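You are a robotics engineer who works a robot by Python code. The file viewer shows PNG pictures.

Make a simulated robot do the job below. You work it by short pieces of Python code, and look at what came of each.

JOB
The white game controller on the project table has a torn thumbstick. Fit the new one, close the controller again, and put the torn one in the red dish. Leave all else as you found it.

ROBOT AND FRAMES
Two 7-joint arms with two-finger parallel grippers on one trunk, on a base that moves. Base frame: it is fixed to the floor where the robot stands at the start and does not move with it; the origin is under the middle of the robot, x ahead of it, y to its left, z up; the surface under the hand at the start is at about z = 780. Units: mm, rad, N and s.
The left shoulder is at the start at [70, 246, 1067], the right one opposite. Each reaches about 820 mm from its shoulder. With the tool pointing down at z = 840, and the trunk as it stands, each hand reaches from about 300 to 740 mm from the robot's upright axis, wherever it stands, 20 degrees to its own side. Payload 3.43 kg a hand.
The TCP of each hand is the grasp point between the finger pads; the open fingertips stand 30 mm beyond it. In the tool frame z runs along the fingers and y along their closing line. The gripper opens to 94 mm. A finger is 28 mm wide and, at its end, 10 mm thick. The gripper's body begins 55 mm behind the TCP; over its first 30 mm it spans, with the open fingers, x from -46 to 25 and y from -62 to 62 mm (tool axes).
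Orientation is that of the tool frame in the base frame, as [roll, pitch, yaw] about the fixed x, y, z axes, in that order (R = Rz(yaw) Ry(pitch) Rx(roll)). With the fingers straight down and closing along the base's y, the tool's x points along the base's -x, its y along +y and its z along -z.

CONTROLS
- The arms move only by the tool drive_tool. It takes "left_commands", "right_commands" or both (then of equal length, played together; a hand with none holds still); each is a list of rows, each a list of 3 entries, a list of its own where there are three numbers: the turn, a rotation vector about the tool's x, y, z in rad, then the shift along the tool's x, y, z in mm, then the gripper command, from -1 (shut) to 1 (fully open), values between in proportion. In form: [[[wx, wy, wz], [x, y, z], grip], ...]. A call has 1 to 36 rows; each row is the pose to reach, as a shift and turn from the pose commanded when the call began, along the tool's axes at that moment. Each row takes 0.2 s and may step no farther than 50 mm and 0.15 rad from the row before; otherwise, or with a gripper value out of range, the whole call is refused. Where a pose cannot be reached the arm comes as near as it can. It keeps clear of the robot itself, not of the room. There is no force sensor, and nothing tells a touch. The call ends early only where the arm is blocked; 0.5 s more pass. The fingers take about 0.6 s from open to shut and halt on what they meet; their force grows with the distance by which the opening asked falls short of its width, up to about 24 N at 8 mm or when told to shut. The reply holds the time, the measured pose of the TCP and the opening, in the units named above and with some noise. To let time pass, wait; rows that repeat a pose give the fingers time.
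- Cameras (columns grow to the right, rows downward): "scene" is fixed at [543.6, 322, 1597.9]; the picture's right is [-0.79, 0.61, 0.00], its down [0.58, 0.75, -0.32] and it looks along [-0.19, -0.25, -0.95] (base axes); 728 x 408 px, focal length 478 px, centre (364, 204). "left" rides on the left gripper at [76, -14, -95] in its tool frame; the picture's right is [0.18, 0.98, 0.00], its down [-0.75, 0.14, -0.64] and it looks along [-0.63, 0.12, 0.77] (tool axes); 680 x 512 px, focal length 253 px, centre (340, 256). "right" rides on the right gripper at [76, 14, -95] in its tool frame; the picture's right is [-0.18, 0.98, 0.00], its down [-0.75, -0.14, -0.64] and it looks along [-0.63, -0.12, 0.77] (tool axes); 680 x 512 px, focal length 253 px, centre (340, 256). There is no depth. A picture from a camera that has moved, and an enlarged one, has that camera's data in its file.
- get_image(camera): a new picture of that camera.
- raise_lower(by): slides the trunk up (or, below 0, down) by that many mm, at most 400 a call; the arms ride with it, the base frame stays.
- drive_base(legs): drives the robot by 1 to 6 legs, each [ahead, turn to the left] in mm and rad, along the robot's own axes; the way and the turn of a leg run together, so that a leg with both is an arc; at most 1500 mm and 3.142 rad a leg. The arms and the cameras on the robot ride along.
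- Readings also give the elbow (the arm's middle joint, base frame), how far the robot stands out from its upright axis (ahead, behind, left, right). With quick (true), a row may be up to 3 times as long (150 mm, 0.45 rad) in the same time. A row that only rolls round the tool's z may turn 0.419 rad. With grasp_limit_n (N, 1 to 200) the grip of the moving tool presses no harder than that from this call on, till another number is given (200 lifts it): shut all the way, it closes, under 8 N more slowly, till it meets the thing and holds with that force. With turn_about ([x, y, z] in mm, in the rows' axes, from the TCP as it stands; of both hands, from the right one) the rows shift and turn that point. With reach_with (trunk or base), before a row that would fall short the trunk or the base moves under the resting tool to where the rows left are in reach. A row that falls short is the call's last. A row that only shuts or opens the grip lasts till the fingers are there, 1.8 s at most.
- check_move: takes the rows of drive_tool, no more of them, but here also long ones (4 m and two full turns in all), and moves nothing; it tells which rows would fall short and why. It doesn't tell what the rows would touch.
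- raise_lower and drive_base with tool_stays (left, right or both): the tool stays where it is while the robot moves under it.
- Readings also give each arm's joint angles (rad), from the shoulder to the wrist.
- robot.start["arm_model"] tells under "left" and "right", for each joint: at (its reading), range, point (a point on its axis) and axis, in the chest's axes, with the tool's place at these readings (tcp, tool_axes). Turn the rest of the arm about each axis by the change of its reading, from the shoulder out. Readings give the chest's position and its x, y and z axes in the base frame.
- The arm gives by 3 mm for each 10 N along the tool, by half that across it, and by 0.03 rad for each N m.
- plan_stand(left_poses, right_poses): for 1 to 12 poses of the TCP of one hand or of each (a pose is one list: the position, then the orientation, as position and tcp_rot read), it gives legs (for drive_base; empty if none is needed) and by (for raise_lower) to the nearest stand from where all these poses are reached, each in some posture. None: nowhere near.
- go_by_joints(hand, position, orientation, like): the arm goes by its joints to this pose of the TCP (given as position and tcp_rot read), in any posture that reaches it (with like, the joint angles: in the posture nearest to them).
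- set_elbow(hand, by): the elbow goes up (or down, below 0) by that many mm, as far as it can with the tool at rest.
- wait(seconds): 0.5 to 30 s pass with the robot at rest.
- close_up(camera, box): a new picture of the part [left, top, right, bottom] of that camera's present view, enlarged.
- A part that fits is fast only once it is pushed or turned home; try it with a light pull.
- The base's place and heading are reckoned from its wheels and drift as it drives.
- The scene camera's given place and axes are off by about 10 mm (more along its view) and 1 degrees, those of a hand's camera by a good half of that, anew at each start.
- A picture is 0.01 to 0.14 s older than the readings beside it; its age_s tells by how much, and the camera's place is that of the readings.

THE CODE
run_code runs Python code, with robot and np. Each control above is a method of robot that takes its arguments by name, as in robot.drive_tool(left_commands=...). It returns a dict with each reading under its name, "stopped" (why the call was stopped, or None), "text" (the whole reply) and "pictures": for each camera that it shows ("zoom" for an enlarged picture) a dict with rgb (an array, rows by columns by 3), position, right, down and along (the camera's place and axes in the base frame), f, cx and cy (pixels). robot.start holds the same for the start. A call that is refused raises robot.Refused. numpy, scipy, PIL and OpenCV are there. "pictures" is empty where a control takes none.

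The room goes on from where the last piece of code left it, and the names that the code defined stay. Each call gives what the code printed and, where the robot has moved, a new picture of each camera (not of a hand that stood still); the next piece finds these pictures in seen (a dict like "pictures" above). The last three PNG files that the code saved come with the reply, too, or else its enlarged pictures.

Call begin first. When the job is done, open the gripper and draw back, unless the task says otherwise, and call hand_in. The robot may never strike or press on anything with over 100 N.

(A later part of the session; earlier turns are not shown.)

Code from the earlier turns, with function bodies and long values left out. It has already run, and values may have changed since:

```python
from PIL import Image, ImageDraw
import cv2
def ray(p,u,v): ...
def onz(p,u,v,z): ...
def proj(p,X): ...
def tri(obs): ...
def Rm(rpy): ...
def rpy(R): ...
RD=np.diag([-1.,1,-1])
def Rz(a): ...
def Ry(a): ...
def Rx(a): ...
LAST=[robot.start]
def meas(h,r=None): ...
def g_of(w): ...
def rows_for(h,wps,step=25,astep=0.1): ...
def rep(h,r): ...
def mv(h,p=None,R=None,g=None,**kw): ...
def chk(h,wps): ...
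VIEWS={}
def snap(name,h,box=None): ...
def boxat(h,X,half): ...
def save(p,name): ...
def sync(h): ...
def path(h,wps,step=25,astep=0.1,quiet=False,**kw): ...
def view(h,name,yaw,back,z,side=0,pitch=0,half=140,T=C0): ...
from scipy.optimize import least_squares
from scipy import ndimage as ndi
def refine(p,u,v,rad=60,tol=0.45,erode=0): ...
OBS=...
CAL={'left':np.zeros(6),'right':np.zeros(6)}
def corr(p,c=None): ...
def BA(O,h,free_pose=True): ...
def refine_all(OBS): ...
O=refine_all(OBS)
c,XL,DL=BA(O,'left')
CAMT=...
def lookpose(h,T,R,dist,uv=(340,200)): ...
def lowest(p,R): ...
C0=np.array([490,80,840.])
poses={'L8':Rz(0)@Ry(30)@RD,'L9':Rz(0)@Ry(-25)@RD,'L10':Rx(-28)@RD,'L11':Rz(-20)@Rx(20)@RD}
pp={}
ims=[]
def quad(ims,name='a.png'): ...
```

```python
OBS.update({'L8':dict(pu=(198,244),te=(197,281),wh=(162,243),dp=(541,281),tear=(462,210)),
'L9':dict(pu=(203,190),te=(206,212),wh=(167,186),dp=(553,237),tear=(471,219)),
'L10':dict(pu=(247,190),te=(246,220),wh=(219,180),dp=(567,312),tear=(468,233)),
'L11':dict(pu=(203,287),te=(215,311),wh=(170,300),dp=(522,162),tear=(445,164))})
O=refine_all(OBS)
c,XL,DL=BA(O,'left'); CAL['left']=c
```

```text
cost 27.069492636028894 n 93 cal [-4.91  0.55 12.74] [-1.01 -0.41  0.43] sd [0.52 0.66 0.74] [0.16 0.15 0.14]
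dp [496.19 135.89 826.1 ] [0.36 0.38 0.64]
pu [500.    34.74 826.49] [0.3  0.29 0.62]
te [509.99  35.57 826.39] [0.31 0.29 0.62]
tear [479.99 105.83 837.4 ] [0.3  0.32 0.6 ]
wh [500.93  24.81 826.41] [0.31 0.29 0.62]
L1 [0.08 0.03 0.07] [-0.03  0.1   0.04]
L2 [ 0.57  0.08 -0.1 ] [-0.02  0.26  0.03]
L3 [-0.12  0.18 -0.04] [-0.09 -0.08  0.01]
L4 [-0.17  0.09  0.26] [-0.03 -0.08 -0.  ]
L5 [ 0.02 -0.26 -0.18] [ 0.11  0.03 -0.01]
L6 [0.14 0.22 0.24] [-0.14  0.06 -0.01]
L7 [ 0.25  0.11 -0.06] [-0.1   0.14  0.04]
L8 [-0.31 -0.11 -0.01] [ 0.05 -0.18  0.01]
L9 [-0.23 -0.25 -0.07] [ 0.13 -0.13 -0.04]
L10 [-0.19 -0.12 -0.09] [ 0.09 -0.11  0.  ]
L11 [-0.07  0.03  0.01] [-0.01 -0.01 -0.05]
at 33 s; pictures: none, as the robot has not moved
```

```python
def overlay(p,polys,scale=1,gain=1.0,cols=None):
    q=corr(p) if p['cam']!='scene' else p
    im=Image.fromarray(np.clip(p['rgb']*gain,0,255).astype(np.uint8)); 
    if scale!=1: im=im.resize((im.width*scale,im.height*scale),Image.LANCZOS)
    d=ImageDraw.Draw(im)
    for i,P in enumerate(polys):
        uv=proj(q,np.array(P,float).reshape(-1,3))*scale
        col=cols[i] if cols else (0,255,0)
        if len(uv)==1: u,v=uv[0]; d.line([u-4,v,u+4,v],fill=col); d.line([u,v-4,u,v+4],fill=col)
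        else: d.line([tuple(x) for x in uv],fill=col)
    return np.array(im)
def fingers(p,w=94,zt=30):
    P=[]
    for s in(-1,1):
        y=s*w/2
        P.append([[-14,y,-10],[-14,y,zt],[14,y,zt],[14,y,-10]]); P.append([[14,y,zt],[14,y+s*10,zt]])
    return [p['tp']+np.array(x)@p['tR'].T for x in P]
p=snap('tmp','left',[150,130,550,430])
save(overlay(p,fingers(p),2,1.8),'a.png')
def ortho(p,z,c,half=(50,90),res=6,yaw=0,D=None):
    q=corr(p,CAL[p['cam']]+(0 if D is None else D)) if p['cam']!='scene' else p
    a=(np.arange(int(2*half[0]*res))+.5)/res-half[0]; b=(np.arange(int(2*half[1]*res))+.5)/res-half[1]
    A,B=np.meshgrid(-a,-b,indexing='ij'); X=np.stack([A,B,0*A],-1)@Rz(yaw).T+np.array([c[0],c[1],z])
    uv=proj(q,X.reshape(-1,3)).reshape(*A.shape,2).astype(np.float32)-.5
    return cv2.remap(p['rgb'].astype(np.uint8),uv[...,0],uv[...,1],cv2.INTER_CUBIC)
def grid(im,half,res,step=10):
    im=Image.fromarray(im); d=ImageDraw.Draw(im); H,W=im.height,im.width
    for a in range(-int(half[0]//step)*step,int(half[0])+1,step):
        v=H/2-a*res; d.line([0,v,12,v],fill=(255,255,0)); d.text((14,v-5),str(a),fill=(255,255,0))
        for b in range(-int(half[1]//step)*step,int(half[1])+1,step):
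            u=W/2-b*res; d.line([u-2,v,u+2,v],fill=(255,255,0)); d.line([u,v-2,u,v+2],fill=(255,255,0))
    for b in range(-int(half[1]//step)*step,int(half[1])+1,step): d.text((W/2-b*res-6,2),str(b),fill=(255,255,0))
    return np.array(im)
print(np.degrees(np.arctan2(*(XL['te']-XL['pu'])[[1,0]])))
save(np.vstack([grid(ortho(VIEWS[k],826,(490,82),(45,90),6,4.8,DL[k]),(45,90),6) for k in('L8','L9')]),'b.png')
```

```text
4.740910747156596
at 33 s; pictures: a.png, b.png
```

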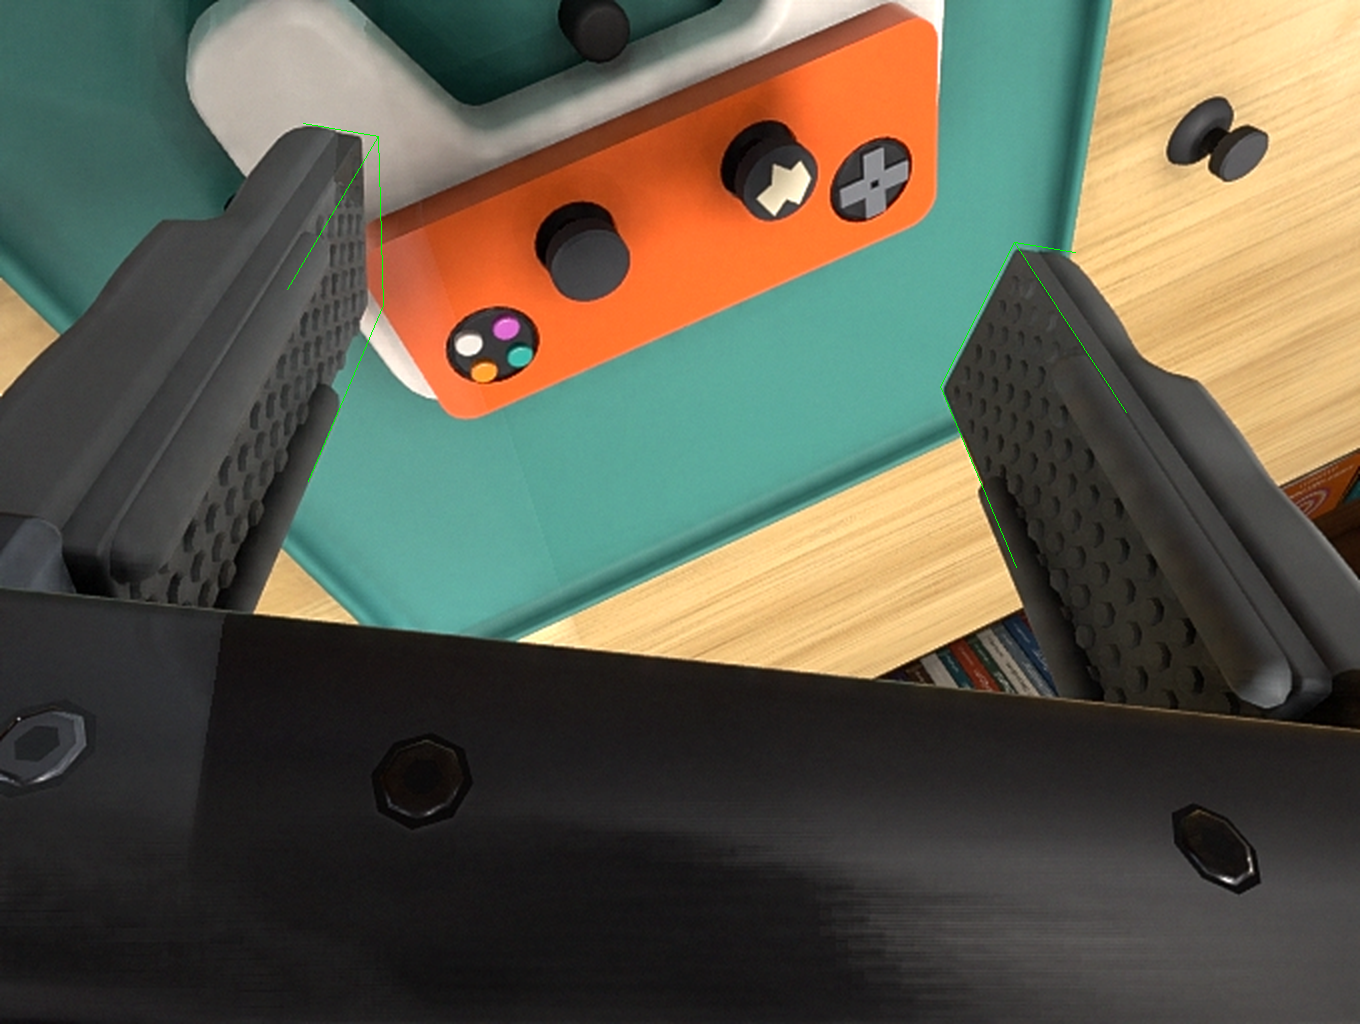

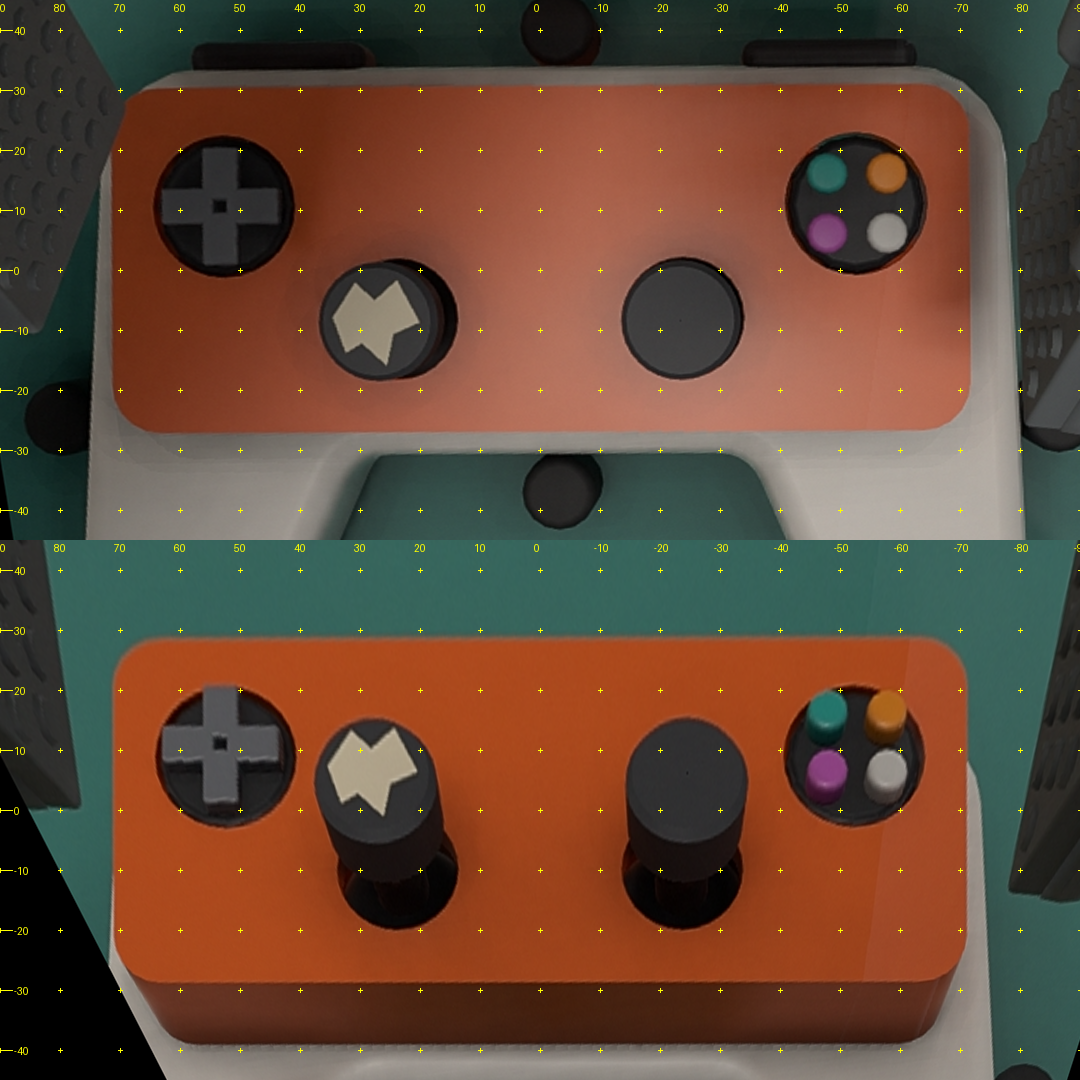

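```python
def sample(im,uv):
    uv=np.asarray(uv,np.float32)-.5; sh=uv.shape[:-1]; u=uv.reshape(-1,2)
    return np.stack([ndi.map_coordinates(im[...,c].astype(np.float32),[u[:,1],u[:,0]],order=1,mode='nearest') for c in range(3)],-1).reshape(*sh,3)
def cq(k): return corr(VIEWS[k],CAL[VIEWS[k]['cam']]+DALL.get(k,0))
DALL=dict(DL)
def orange_edge(k,pts,nrm,rng=2.5):
    # pts: 3D points on the edge, nrm: 3D normals pointing away from the orange face; returns pixel positions
    q=cq(k); s=np.linspace(-rng,rng,61); out=[]
    for P,N in zip(pts,nrm):
        uv=proj(q,P+s[:,None]*N)
        if (uv<3).any() or (uv[:,0]>676).any() or (uv[:,1]>508).any(): out.append(None); continue
        c=sample(q['rgb'],uv); a=c[:6].mean(0); b=c[-6:].mean(0)
        if not(a[0]>1.35*a[1] and a[0]>70): out.append(None); continue
        g=ndi.gaussian_filter1d(c[:,0]-0.5*c[:,1]-0.5*c[:,2]+0.3*c[:,0],1.5,order=1)
        i=np.argmin(g[3:-3])+3
        if -g[i]<1.5: out.append(None); continue
        w=np.clip(-g[i-3:i+4],0,None); si=(w@s[i-3:i+4])/w.sum()
        out.append(proj(q,P+si*N))
    return out
def plate_feats(x):
    cx,cy,z,yaw,a,b=x[:6]; Rw=Rz(yaw); c=np.array([cx,cy,z]); F=[]
    for t in np.linspace(-58,58,12):
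        F+=[('e',c+Rw@[a,t,0],Rw@[1,0,0]),('e',c+Rw@[-a,t,0],Rw@[-1,0,0])]
    for t in np.linspace(-18,18,6):
        F+=[('e',c+Rw@[t,b,0],Rw@[0,1,0]),('e',c+Rw@[t,-b,0],Rw@[0,-1,0])]
    hx,hy,hr,dx,dy,dr=x[6:12]
    for s in(-1,1):
        for th in np.linspace(0,2*np.pi,16,endpoint=False):
            n=np.array([np.cos(th),np.sin(th),0])
            F+=[('h',c+Rw@(np.array([hx,s*hy,0])+hr*n),-Rw@n),('d',c+Rw@(np.array([dx,s*dy,0])+dr*n),-Rw@n)]
    return np.array([f[1] for f in F]),np.array([f[2] for f in F])
def fit_plate(ks,x,free=range(12),rngs=(2.5,1.5,1.2)):
    x=np.array(x,float); free=list(free)
    for rng in rngs:
        P,N=plate_feats(x); E={k:orange_edge(k,P,N,rng) for k in ks}
        rays={k:[(i,)+ray(cq(k),*e) for i,e in enumerate(E[k]) if e is not None] for k in ks}
        I=np.array([r[0] for k in ks for r in rays[k]]);Oo=np.array([r[1] for k in ks for r in rays[k]]);Dd=np.array([r[2] for k in ks for r in rays[k]])
        def res(y):
            xx=x.copy(); xx[free]=y; P,N=plate_feats(xx); X=Oo+Dd*((xx[2]-Oo[:,2])/Dd[:,2])[:,None]
            return ((X-P[I])*N[I]).sum(1)
        s=least_squares(res,x[free],loss='cauchy',f_scale=0.2); x[free]=s.x
    print('plate',x,'n',len(I),'med',np.median(abs(s.fun)).round(3))
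    return x
PL=fit_plate(['L%d'%i for i in range(2,12)],[491.8,82.2,824.7,4.9,29,72,-10,24,10.2,9,52,12])
for k in ['L%d'%i for i in range(1,12)]: fit_plate([k],PL,[0,1,3],(1.5,))
save(np.vstack([grid(ortho(VIEWS[k],837.4,PL[:2],(25,45),12,PL[3],DL[k]),(25,45),12,5) for k in('L8','L9')]),'b.png')
```

```text
plate [491.87  82.3  824.42   5.03  29.07  72.1  -10.03  24.    10.17   8.98  53.05  11.86] n 783 med 0.086
plate [491.87  82.4  824.42   5.07  29.07  72.1  -10.03  24.    10.17   8.98  53.05  11.86] n 88 med 0.057
plate [491.86  82.21 824.42   5.07  29.07  72.1  -10.03  24.    10.17   8.98  53.05  11.86] n 75 med 0.071
plate [491.83  82.25 824.42   5.02  29.07  72.1  -10.03  24.    10.17   8.98  53.05  11.86] n 86 med 0.092
plate [491.86  82.19 824.42   5.08  29.07  72.1  -10.03  24.    10.17   8.98  53.05  11.86] n 76 med 0.052
plate [491.85  82.31 824.42   5.12  29.07  72.1  -10.03  24.    10.17   8.98  53.05  11.86] n 50 med 0.118
plate [491.87  82.2  824.42   5.03  29.07  72.1  -10.03  24.    10.17   8.98  53.05  11.86] n 78 med 0.06
plate [491.94  82.67 824.42   4.93  29.07  72.1  -10.03  24.    10.17   8.98  53.05  11.86] n 80 med 0.104
plate [491.9   82.32 824.42   5.05  29.07  72.1  -10.03  24.    10.17   8.98  53.05  11.86] n 95 med 0.065
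plate [491.94  82.34 824.42   4.88  29.07  72.1  -10.03  24.    10.17   8.98  53.05  11.86] n 88 med 0.061
plate [491.89  82.35 824.42   5.07  29.07  72.1  -10.03  24.    10.17   8.98  53.05  11.86] n 77 med 0.039
plate [491.76  82.32 824.42   5.    29.07  72.1  -10.03  24.    10.17   8.98  53.05  11.86] n 90 med 0.055
at 33 s; pictures: b.png
```

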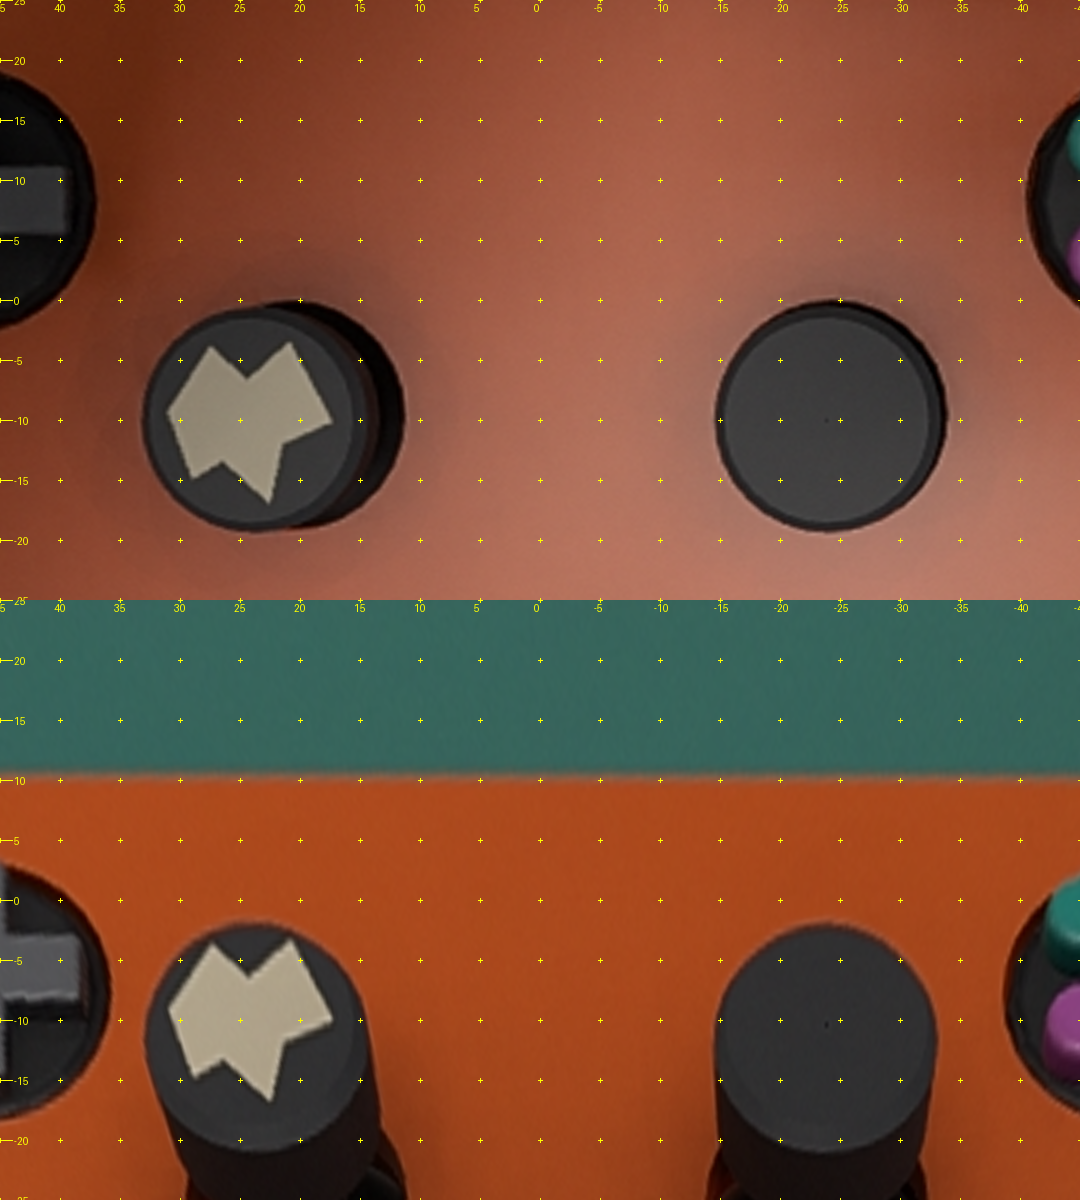

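```python
PC=np.array([PL[0],PL[1],0]); PR=Rz(PL[3])
def P2W(x,y,z): return PC+PR@np.array([x,y,z],float)
def W2P(X): return PR.T@(np.array(X)-PC)
o=W2P(cq('L9')['position']); print(o)
X=PR.T@(np.array([490,82,0])+Rz(4.8)@[-38.8,0,826]-PC); d=X-o; print('bottom edge',o+d*(-29.07-o[0])/d[0])
poses2={'L12':Rz(-85)@Ry(-25)@RD,'L13':Rz(-150)@Ry(-15)@RD}
pp2={}
for k,R in poses2.items():
    pp2[k]=lookpose('left',P2W(0,10,820),R,235,(345,225)); print(k,pp2[k],lowest(pp2[k],R))
chk('left',[([470,100,950],RD,None)]+[(pp2[k],poses2[k],None) for k in poses2])
```

```text
[-166.32  -15.    959.4 ]
bottom edge [-29.07   1.41 813.66]
L12 [469.03 177.76 892.34] 859.235980394561
L13 [547.17 141.36 906.36] 873.7633357119545
every row is in reach
at 33 s; pictures: scene
```

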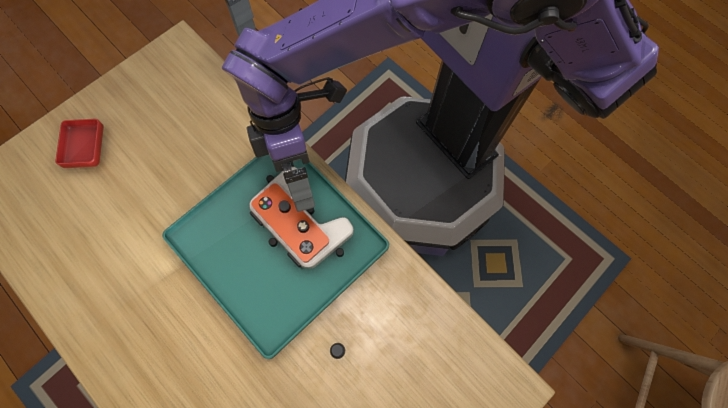

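```python
mv('left',[470,100,950],RD,astep=0.14)
ims=[]
for k,R in poses2.items():
    mv('left',pp2[k],R,astep=0.12); LAST[0]=robot.wait(seconds=0.5)
    ims.append(snap(k,'left',boxat('left',P2W(0,10,820),95)))
quad([np.clip(i['rgb']*1.5,0,255) for i in ims])
print(LAST[0]['text'])
```

```text
left t 34.2 pos [468.   99.5 951.9] err [-2.  -0.5  1.9] rot err deg [ 0.09 -0.06 -0.26] w 94.0 stopped None
left t 37.4 pos [467.9 177.8 893.7] err [-1.13  0.04  1.36] rot err deg [-0.11  0.13 -0.18] w 94.0 stopped None
left t 40.5 pos [546.9 141.2 907.1] err [-0.27 -0.16  0.74] rot err deg [ 0.21  0.14 -0.39] w 94.0 stopped None
time: 41.0
left_position: [546.9, 141.2, 907.5]
left_tcp_rot: [-3.139, 0.26, 0.518]
left_grip_width: 94.0
left_joint angles: [1.976, 0.48, 1.014, 1.344, -0.36, -1.705, -1.445]
left_elbow: [325.4, 358.4, 1157.0]
right_position: [379.5, -198.5, 1024.1]
right_tcp_rot: [3.141, -0.001, -3.14]
right_grip_width: 93.8
right_joint angles: [2.964, 0.677, 0.518, 2.175, -0.283, -1.491, 1.218]
right_elbow: [137.6, -416.2, 1292.1]
trunk travel left (down, up): [-647.0, 193.0]
robot x, y, heading: [1.2, 1.3, -0.002]
stands out: [655.0, 272.0, 438.0, 493.0]
chest position: [1.3, 0.1, 1068.1]
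chest axes: [[1.0, 0.0, -0.0001], [0.0, 1.0, 0.0001], [0.0001, -0.0001, 1.0]]
at 41 s; pictures: scene, left, a.png
```

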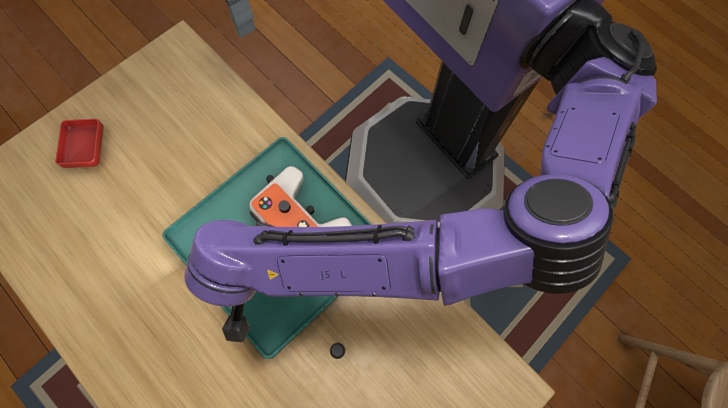

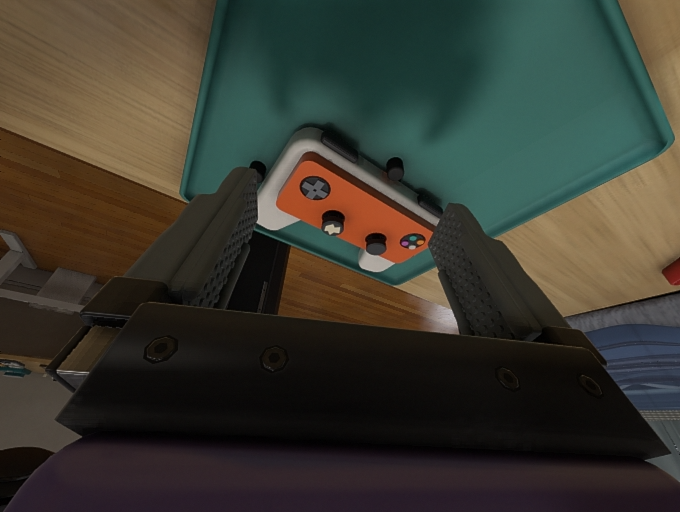

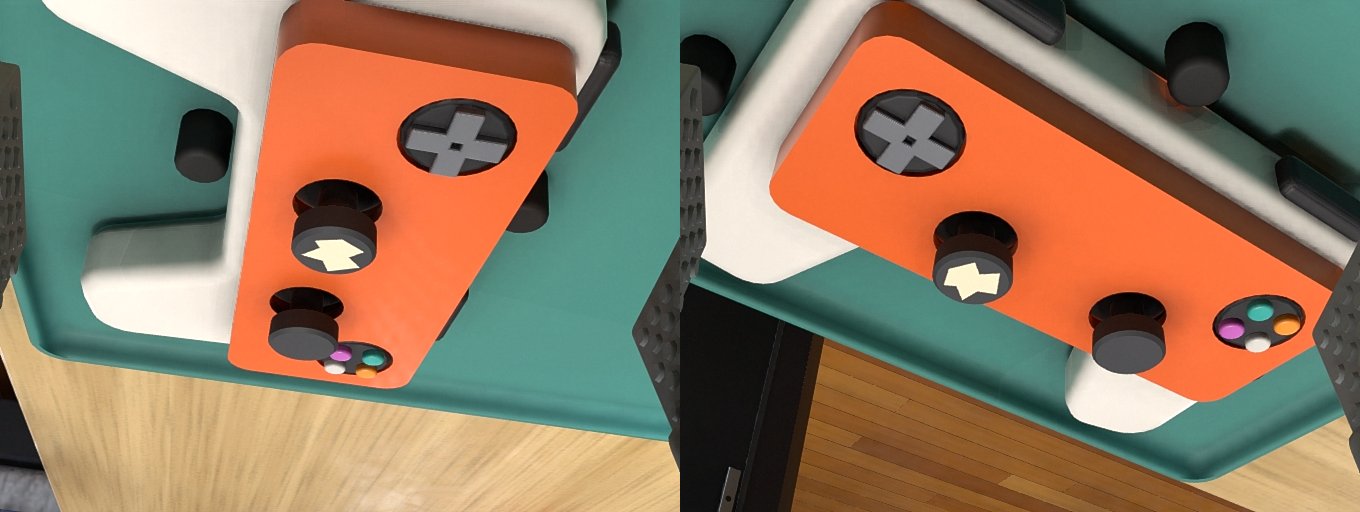

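```python
print(tri([(corr(VIEWS['N1']),452,247),(corr(VIEWS['tmp']),1239/2,154/2)]))
NS=tri([(corr(VIEWS['N1']),452,247),(corr(VIEWS['tmp']),1239/2,154/2)])[0]
mv('left',[520,200,950],Rz(-90)@RD,astep=0.14)
poses3={'N2':Rz(-60)@Ry(-30)@RD,'N3':Rz(0)@Ry(-30)@RD,'N4':Rz(0)@Ry(20)@RD}
pp3={}
for k,R in poses3.items():
    pp3[k]=lookpose('left',NS-[0,0,8],R,200,(345,215)); print(k,pp3[k],lowest(pp3[k],R))
chk('left',[(pp3[k],poses3[k],None) for k in poses3])
```

```text
(array([556.56, 297.11, 799.96]), array([0.23, 0.23]))
left t 43.1 pos [520.  199.3 950.6] err [ 0.  -0.7  0.6] rot err deg [-0.06 -0.03 -0.16] w 94.0 stopped None
N2 [519.4  343.53 846.96] 813.9756687684527
N3 [497.78 288.14 846.96] 813.9756687684527
N4 [560.91 288.14 872.34] 839.3597269051627
every row is in reach
at 43 s; pictures: scene, left
```

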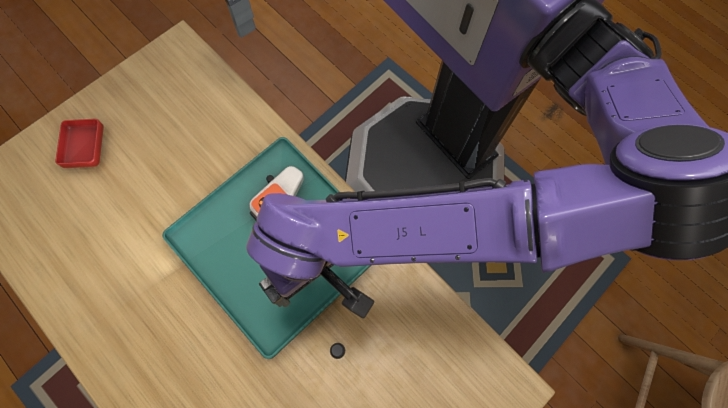

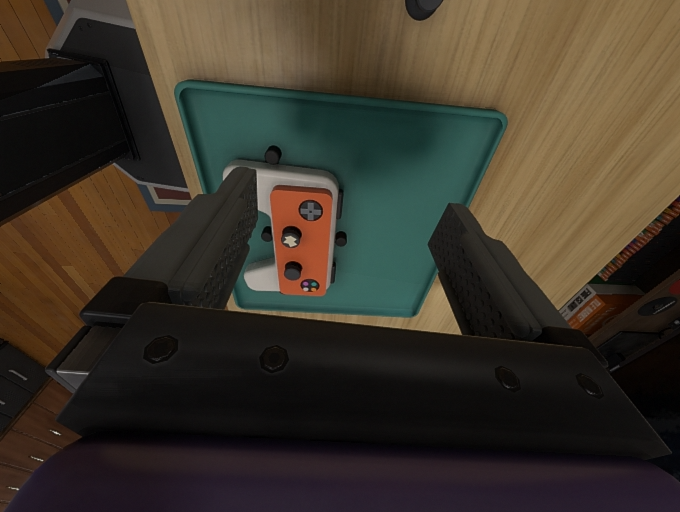

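```python
ims=[]
mv('left',[520,340,900],poses3['N2'],astep=0.12)
for k,R in poses3.items():
    mv('left',pp3[k]+[0,0,5],R,astep=0.12); LAST[0]=robot.wait(seconds=0.5)
    ims.append(snap(k,'left',boxat('left',NS-[0,0,8],57)))
quad([np.clip(i['rgb']*2.0,0,255) for i in ims])
mv('left',[500,330,950],Rz(-45)@RD,astep=0.12)
print(LAST[0]['text'])
```

```text
left t 45.1 pos [519.  339.5 900.1] err [-1.  -0.5  0.1] rot err deg [ 0.06  0.19 -0.04] w 94.0 stopped None
left t 46.1 pos [517.1 343.1 853.7] err [-2.3  -0.43  1.74] rot err deg [ 0.06  0.19 -0.04] w 94.0 stopped None
left t 49.1 pos [496.6 288.1 852.1] err [-1.18 -0.04  0.14] rot err deg [ 0.03 -0.31 -0.25] w 94.0 stopped None
left t 51.7 pos [559.3 287.8 878.6] err [-1.61 -0.34  1.26] rot err deg [ 0.03  0.05 -0.33] w 94.0 stopped None
left t 54.4 pos [499.9 331.3 952.4] err [-0.1  1.3  2.4] rot err deg [-0.11  0.02 -0.13] w 94.0 stopped None
time: 54.4
left_position: [499.9, 331.3, 952.4]
left_tcp_rot: [-3.14, 0.001, 2.354]
left_grip_width: 94.0
left_joint angles: [2.459, 0.972, 0.656, 1.766, -0.646, -1.651, 0.241]
left_elbow: [199.9, 476.4, 1188.1]
right_position: [379.7, -198.4, 1024.2]
right_tcp_rot: [3.141, -0.001, -3.14]
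right_grip_width: 93.8
right_joint angles: [2.962, 0.677, 0.518, 2.176, -0.286, -1.487, 1.218]
right_elbow: [135.4, -417.8, 1293.1]
left joints allow a turn about the tool's z of: [3.491, -4.014]
trunk travel left (down, up): [-647.0, 193.0]
robot x, y, heading: [1.2, 1.3, -0.002]
stands out: [559.0, 272.0, 554.0, 493.0]
chest position: [0.6, 0.1, 1070.1]
chest axes: [[1.0, 0.0, -0.0004], [0.0, 1.0, 0.0], [0.0004, 0.0, 1.0]]
at 54 s; pictures: scene, left, a.png
```

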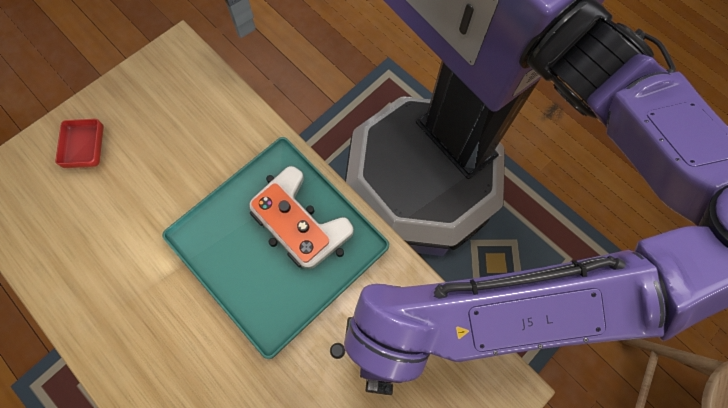

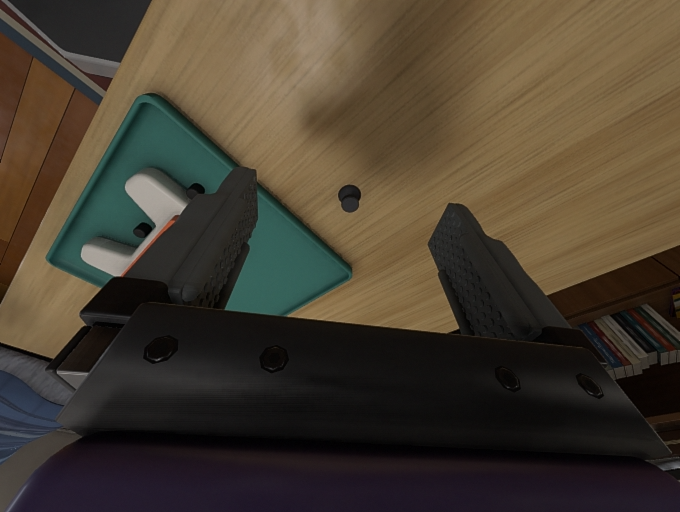

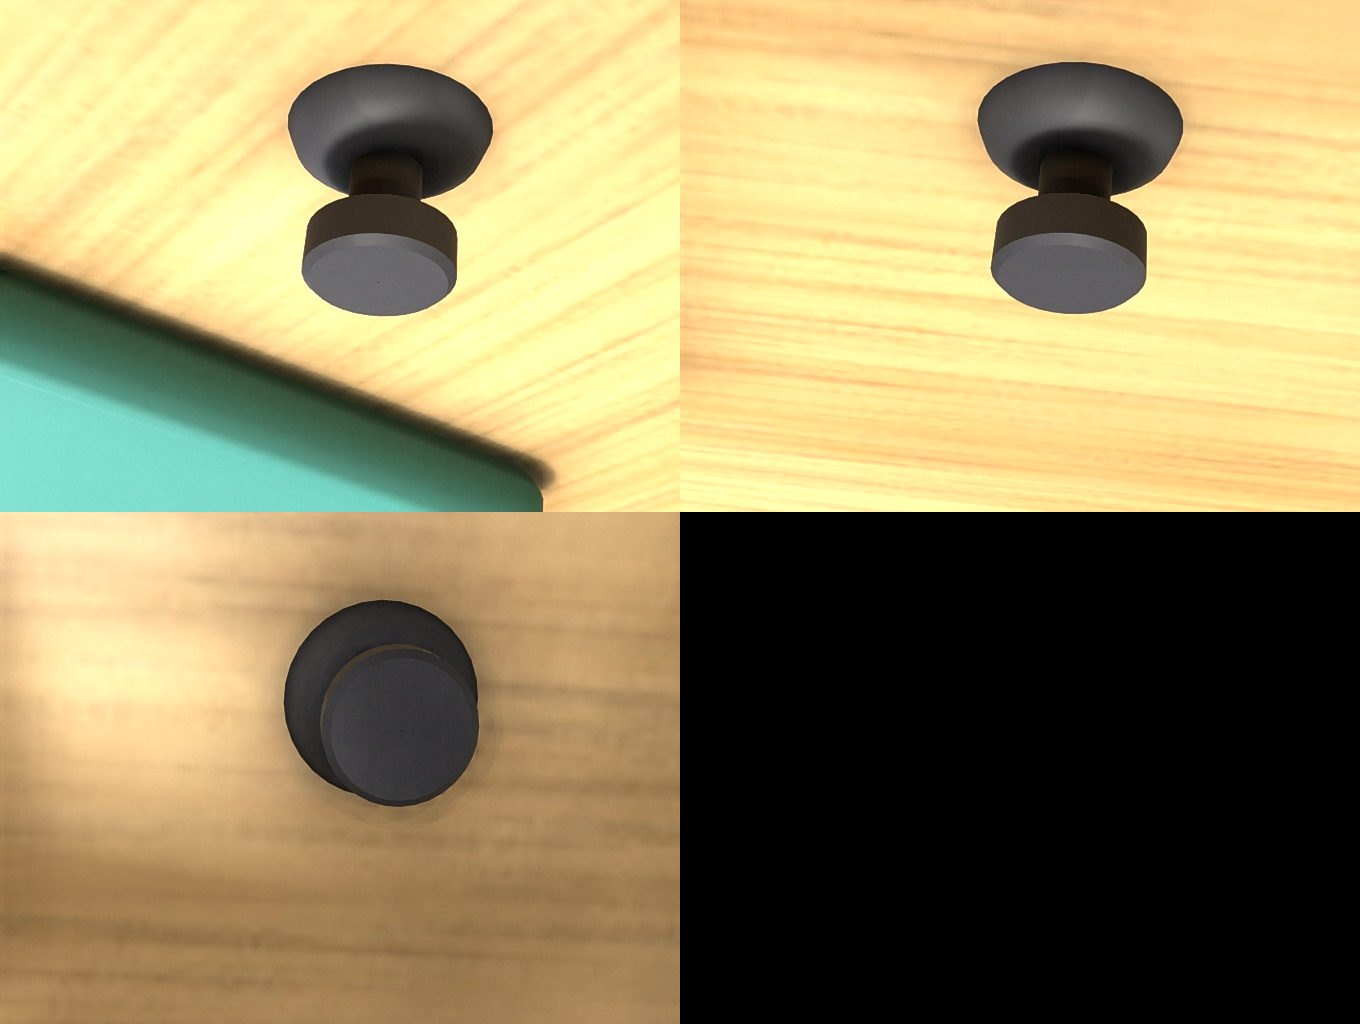

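```python
NS,e=tri([(corr(VIEWS['N2']),378.5,282.5),(corr(VIEWS['N4']),402.5,731.5-512),(corr(VIEWS['N1']),452,247)]); print(NS,e)
def circ(c,r,n=48): 
    t=np.linspace(0,2*np.pi,n); return np.array(c,float)+np.c_[r*np.cos(t),r*np.sin(t),0*t]
def sideview(p,c,half=(16,16),res=20):
    # projects on the vertical plane through c that faces the camera
    q=corr(p); n=np.array(c)-q['position']; n[2]=0; n/=np.linalg.norm(n); s=np.cross(n,[0,0,1])
    a=(np.arange(int(2*half[0]*res))+.5)/res-half[0]; b=(np.arange(int(2*half[1]*res))+.5)/res-half[1]
    A,B=np.meshgrid(-a,b,indexing='ij'); X=np.array(c)+A[...,None]*np.array([0,0,1])+B[...,None]*s
    uv=proj(q,X.reshape(-1,3)).reshape(*A.shape,2).astype(np.float32)-.5
    return cv2.remap(np.clip(p['rgb']*2.0,0,255).astype(np.uint8),uv[...,0],uv[...,1],cv2.INTER_CUBIC)
def stickmodel(T): return [circ(T,8.2),circ(T-[0,0,1],9.25),circ(T-[0,0,7],9.25),circ(T-[0,0,23],13)]
quad([overlay(VIEWS[k],stickmodel(NS),1,2.0) for k in('N2','N3','N4')]+[cv2.copyMakeBorder(grid(sideview(VIEWS['N2'],NS-[0,0,12],(16,16),16),(16,16),16,2),0,0,0,168,0)])
RG=Rz(95.03)@RD
chk('right',[([470,40,950],RD,None),(P2W(0,0,950),RG,None),(P2W(0,0,846),RG,None)])
```

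```text
[555.55 296.92 803.17] [0.31 0.61 0.7 ]
every row is in reach
at 54 s; pictures: scene, a.png
```

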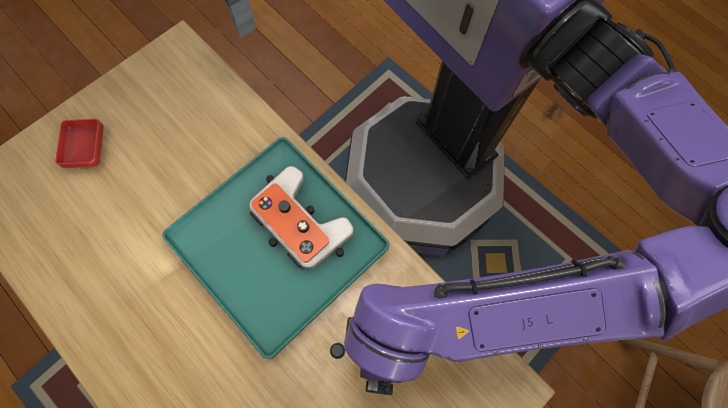

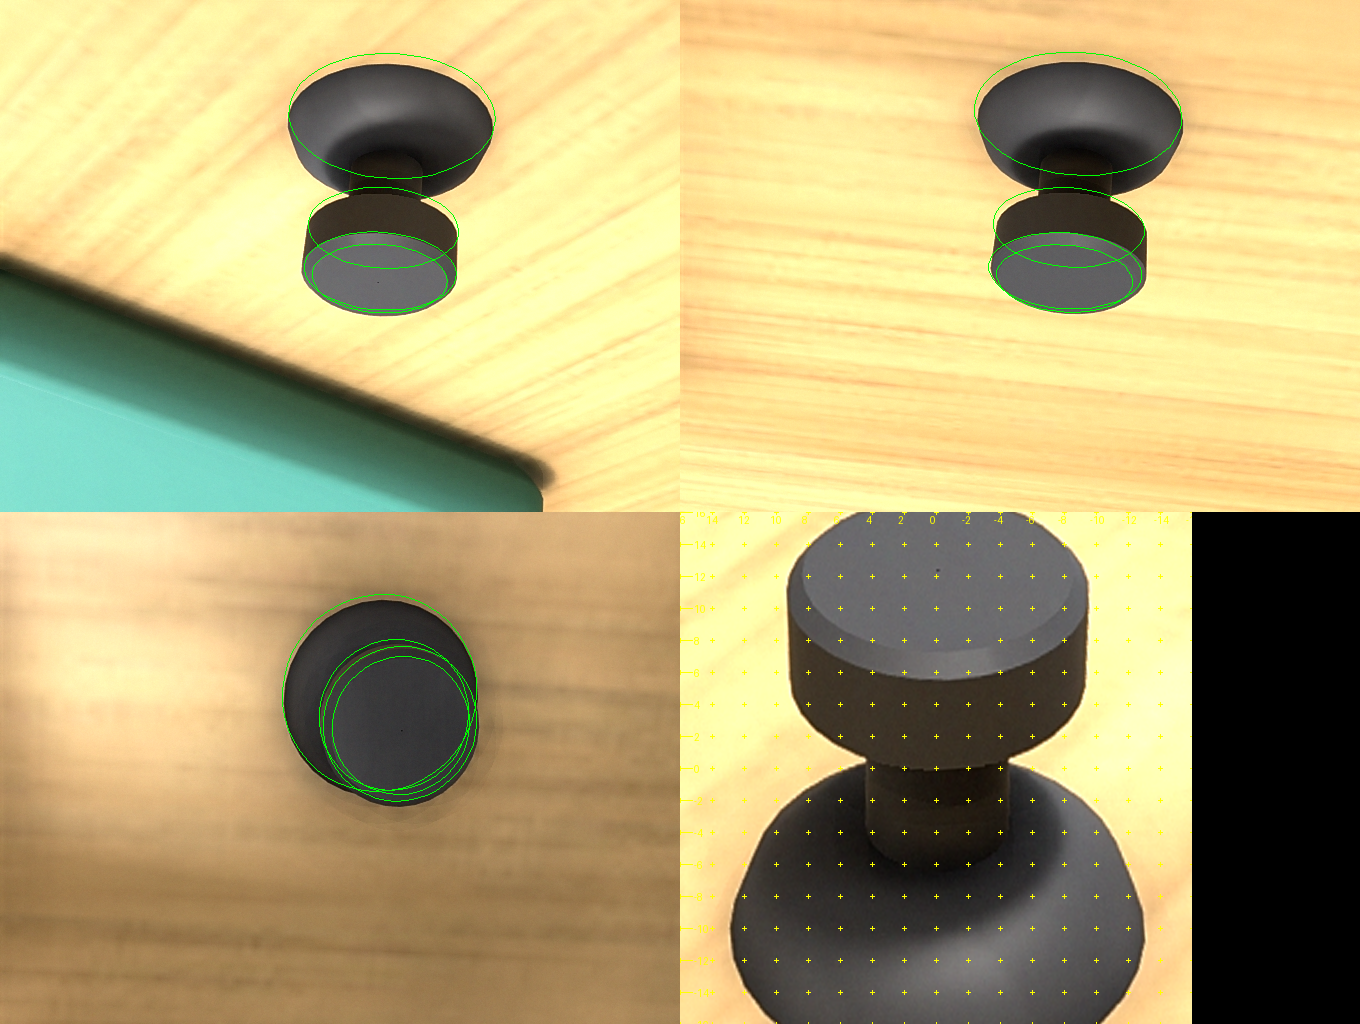

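```python
posesR={'R1':Rz(0)@RD,'R2':Rz(10)@Ry(25)@RD,'R3':Rz(30)@Ry(-25)@RD,'R4':Rz(60)@Rx(20)@RD,'R5':Rz(95)@Ry(-20)@RD,'R6':Rz(95)@Ry(15)@RD,'R7':Rz(95)@RD}
ppR={}
for k,R in posesR.items():
    ppR[k]=lookpose('right',C0,R,215,(335,215)); print(k,ppR[k],lowest(ppR[k],R))
chk('right',[([450,0,960],RD,None)]+[(ppR[k],posesR[k],None) for k in posesR])
```

```text
R1 [459.14  90.7  929.92] 899.9208410017825
R2 [498.02  92.27 934.54] 901.4328052064535
R3 [427.52  56.28 908.45] 875.3473330762077
R4 [492.5   42.92 928.16] 880.4699811803636
R5 [484.55  19.54 913.94] 880.9635524436975
R6 [479.92  72.56 934.84] 902.2432280076731
R7 [482.04  48.32 929.92] 899.9208410017825
every row is in reach
at 54 s; pictures: scene
```

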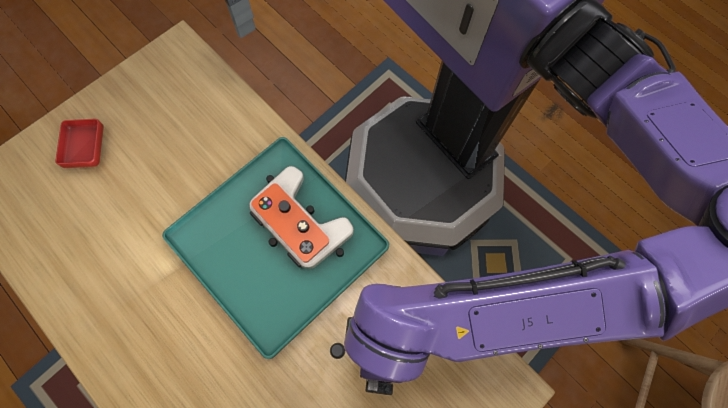

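```python
mv('left',[480,400,970],Rz(-45)@RD)
mv('right',[450,0,960],RD)
ims=[]
for k,R in posesR.items():
    mv('right',ppR[k],R,astep=0.12); LAST[0]=robot.wait(seconds=0.5)
    ims.append(snap(k,'right',boxat('right',C0,115)))
quad(ims[:4],'a.png'); quad(ims[4:],'b.png')
print(LAST[0]['text'])
```

```text
left t 55.8 pos [480.7 400.3 971.2] err [0.7 0.3 1.2] rot err deg [-0.06  0.15 -0.07] w 94.0 stopped None
right t 58.4 pos [447.8   1.1 959.4] err [-2.2  1.1 -0.6] rot err deg [0.03 0.06 0.09] w 93.8 stopped None
right t 59.7 pos [459.6  93.7 928.8] err [ 0.46  3.   -1.12] rot err deg [-0.09  0.06  0.09] w 93.8 stopped None
right t 61.7 pos [495.7  93.8 934.2] err [-2.32  1.53 -0.34] rot err deg [-0.13 -0.04  0.01] w 93.8 stopped None
right t 64.4 pos [427.   57.4 907.5] err [-0.52  1.12 -0.95] rot err deg [-0.06  0.05  0.21] w 93.8 stopped None
right t 66.9 pos [493.5  43.7 928. ] err [ 1.    0.78 -0.16] rot err deg [ 0.5  -0.05  0.14] w 93.8 stopped None
right t 69.4 pos [483.9  20.6 913.8] err [-0.65  1.06 -0.14] rot err deg [-0.09 -0.31 -0.25] w 93.8 stopped None
right t 71.7 pos [479.9  73.3 935. ] err [-0.02  0.74  0.16] rot err deg [ 0.06 -0.19 -0.32] w 93.8 stopped None
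right t 73.7 pos [482.7  49.1 928.8] err [ 0.66  0.78 -1.12] rot err deg [0.05 0.04 0.14] w 93.8 stopped None
time: 74.2
left_position: [480.6, 400.6, 971.0]
left_tcp_rot: [-3.139, -0.002, 2.355]
left_grip_width: 94.0
left_joint angles: [2.59, 1.154, 0.592, 1.751, -0.648, -1.829, 0.187]
left_elbow: [163.7, 505.2, 1165.6]
right_position: [482.7, 49.0, 928.8]
right_tcp_rot: [3.141, 0.002, -1.481]
right_grip_width: 93.8
right_joint angles: [2.037, 0.091, 1.161, 1.447, -0.588, -1.555, -0.017]
right_elbow: [337.9, -241.3, 1189.8]
trunk travel left (down, up): [-647.0, 193.0]
robot x, y, heading: [1.2, 1.3, -0.002]
stands out: [545.0, 272.0, 578.0, 315.0]
chest position: [0.4, -0.3, 1071.0]
chest axes: [[1.0, 0.0, -0.0002], [0.0, 1.0, -0.0002], [0.0002, 0.0002, 1.0]]
at 74 s; pictures: scene, right, left, a.png, b.png
```

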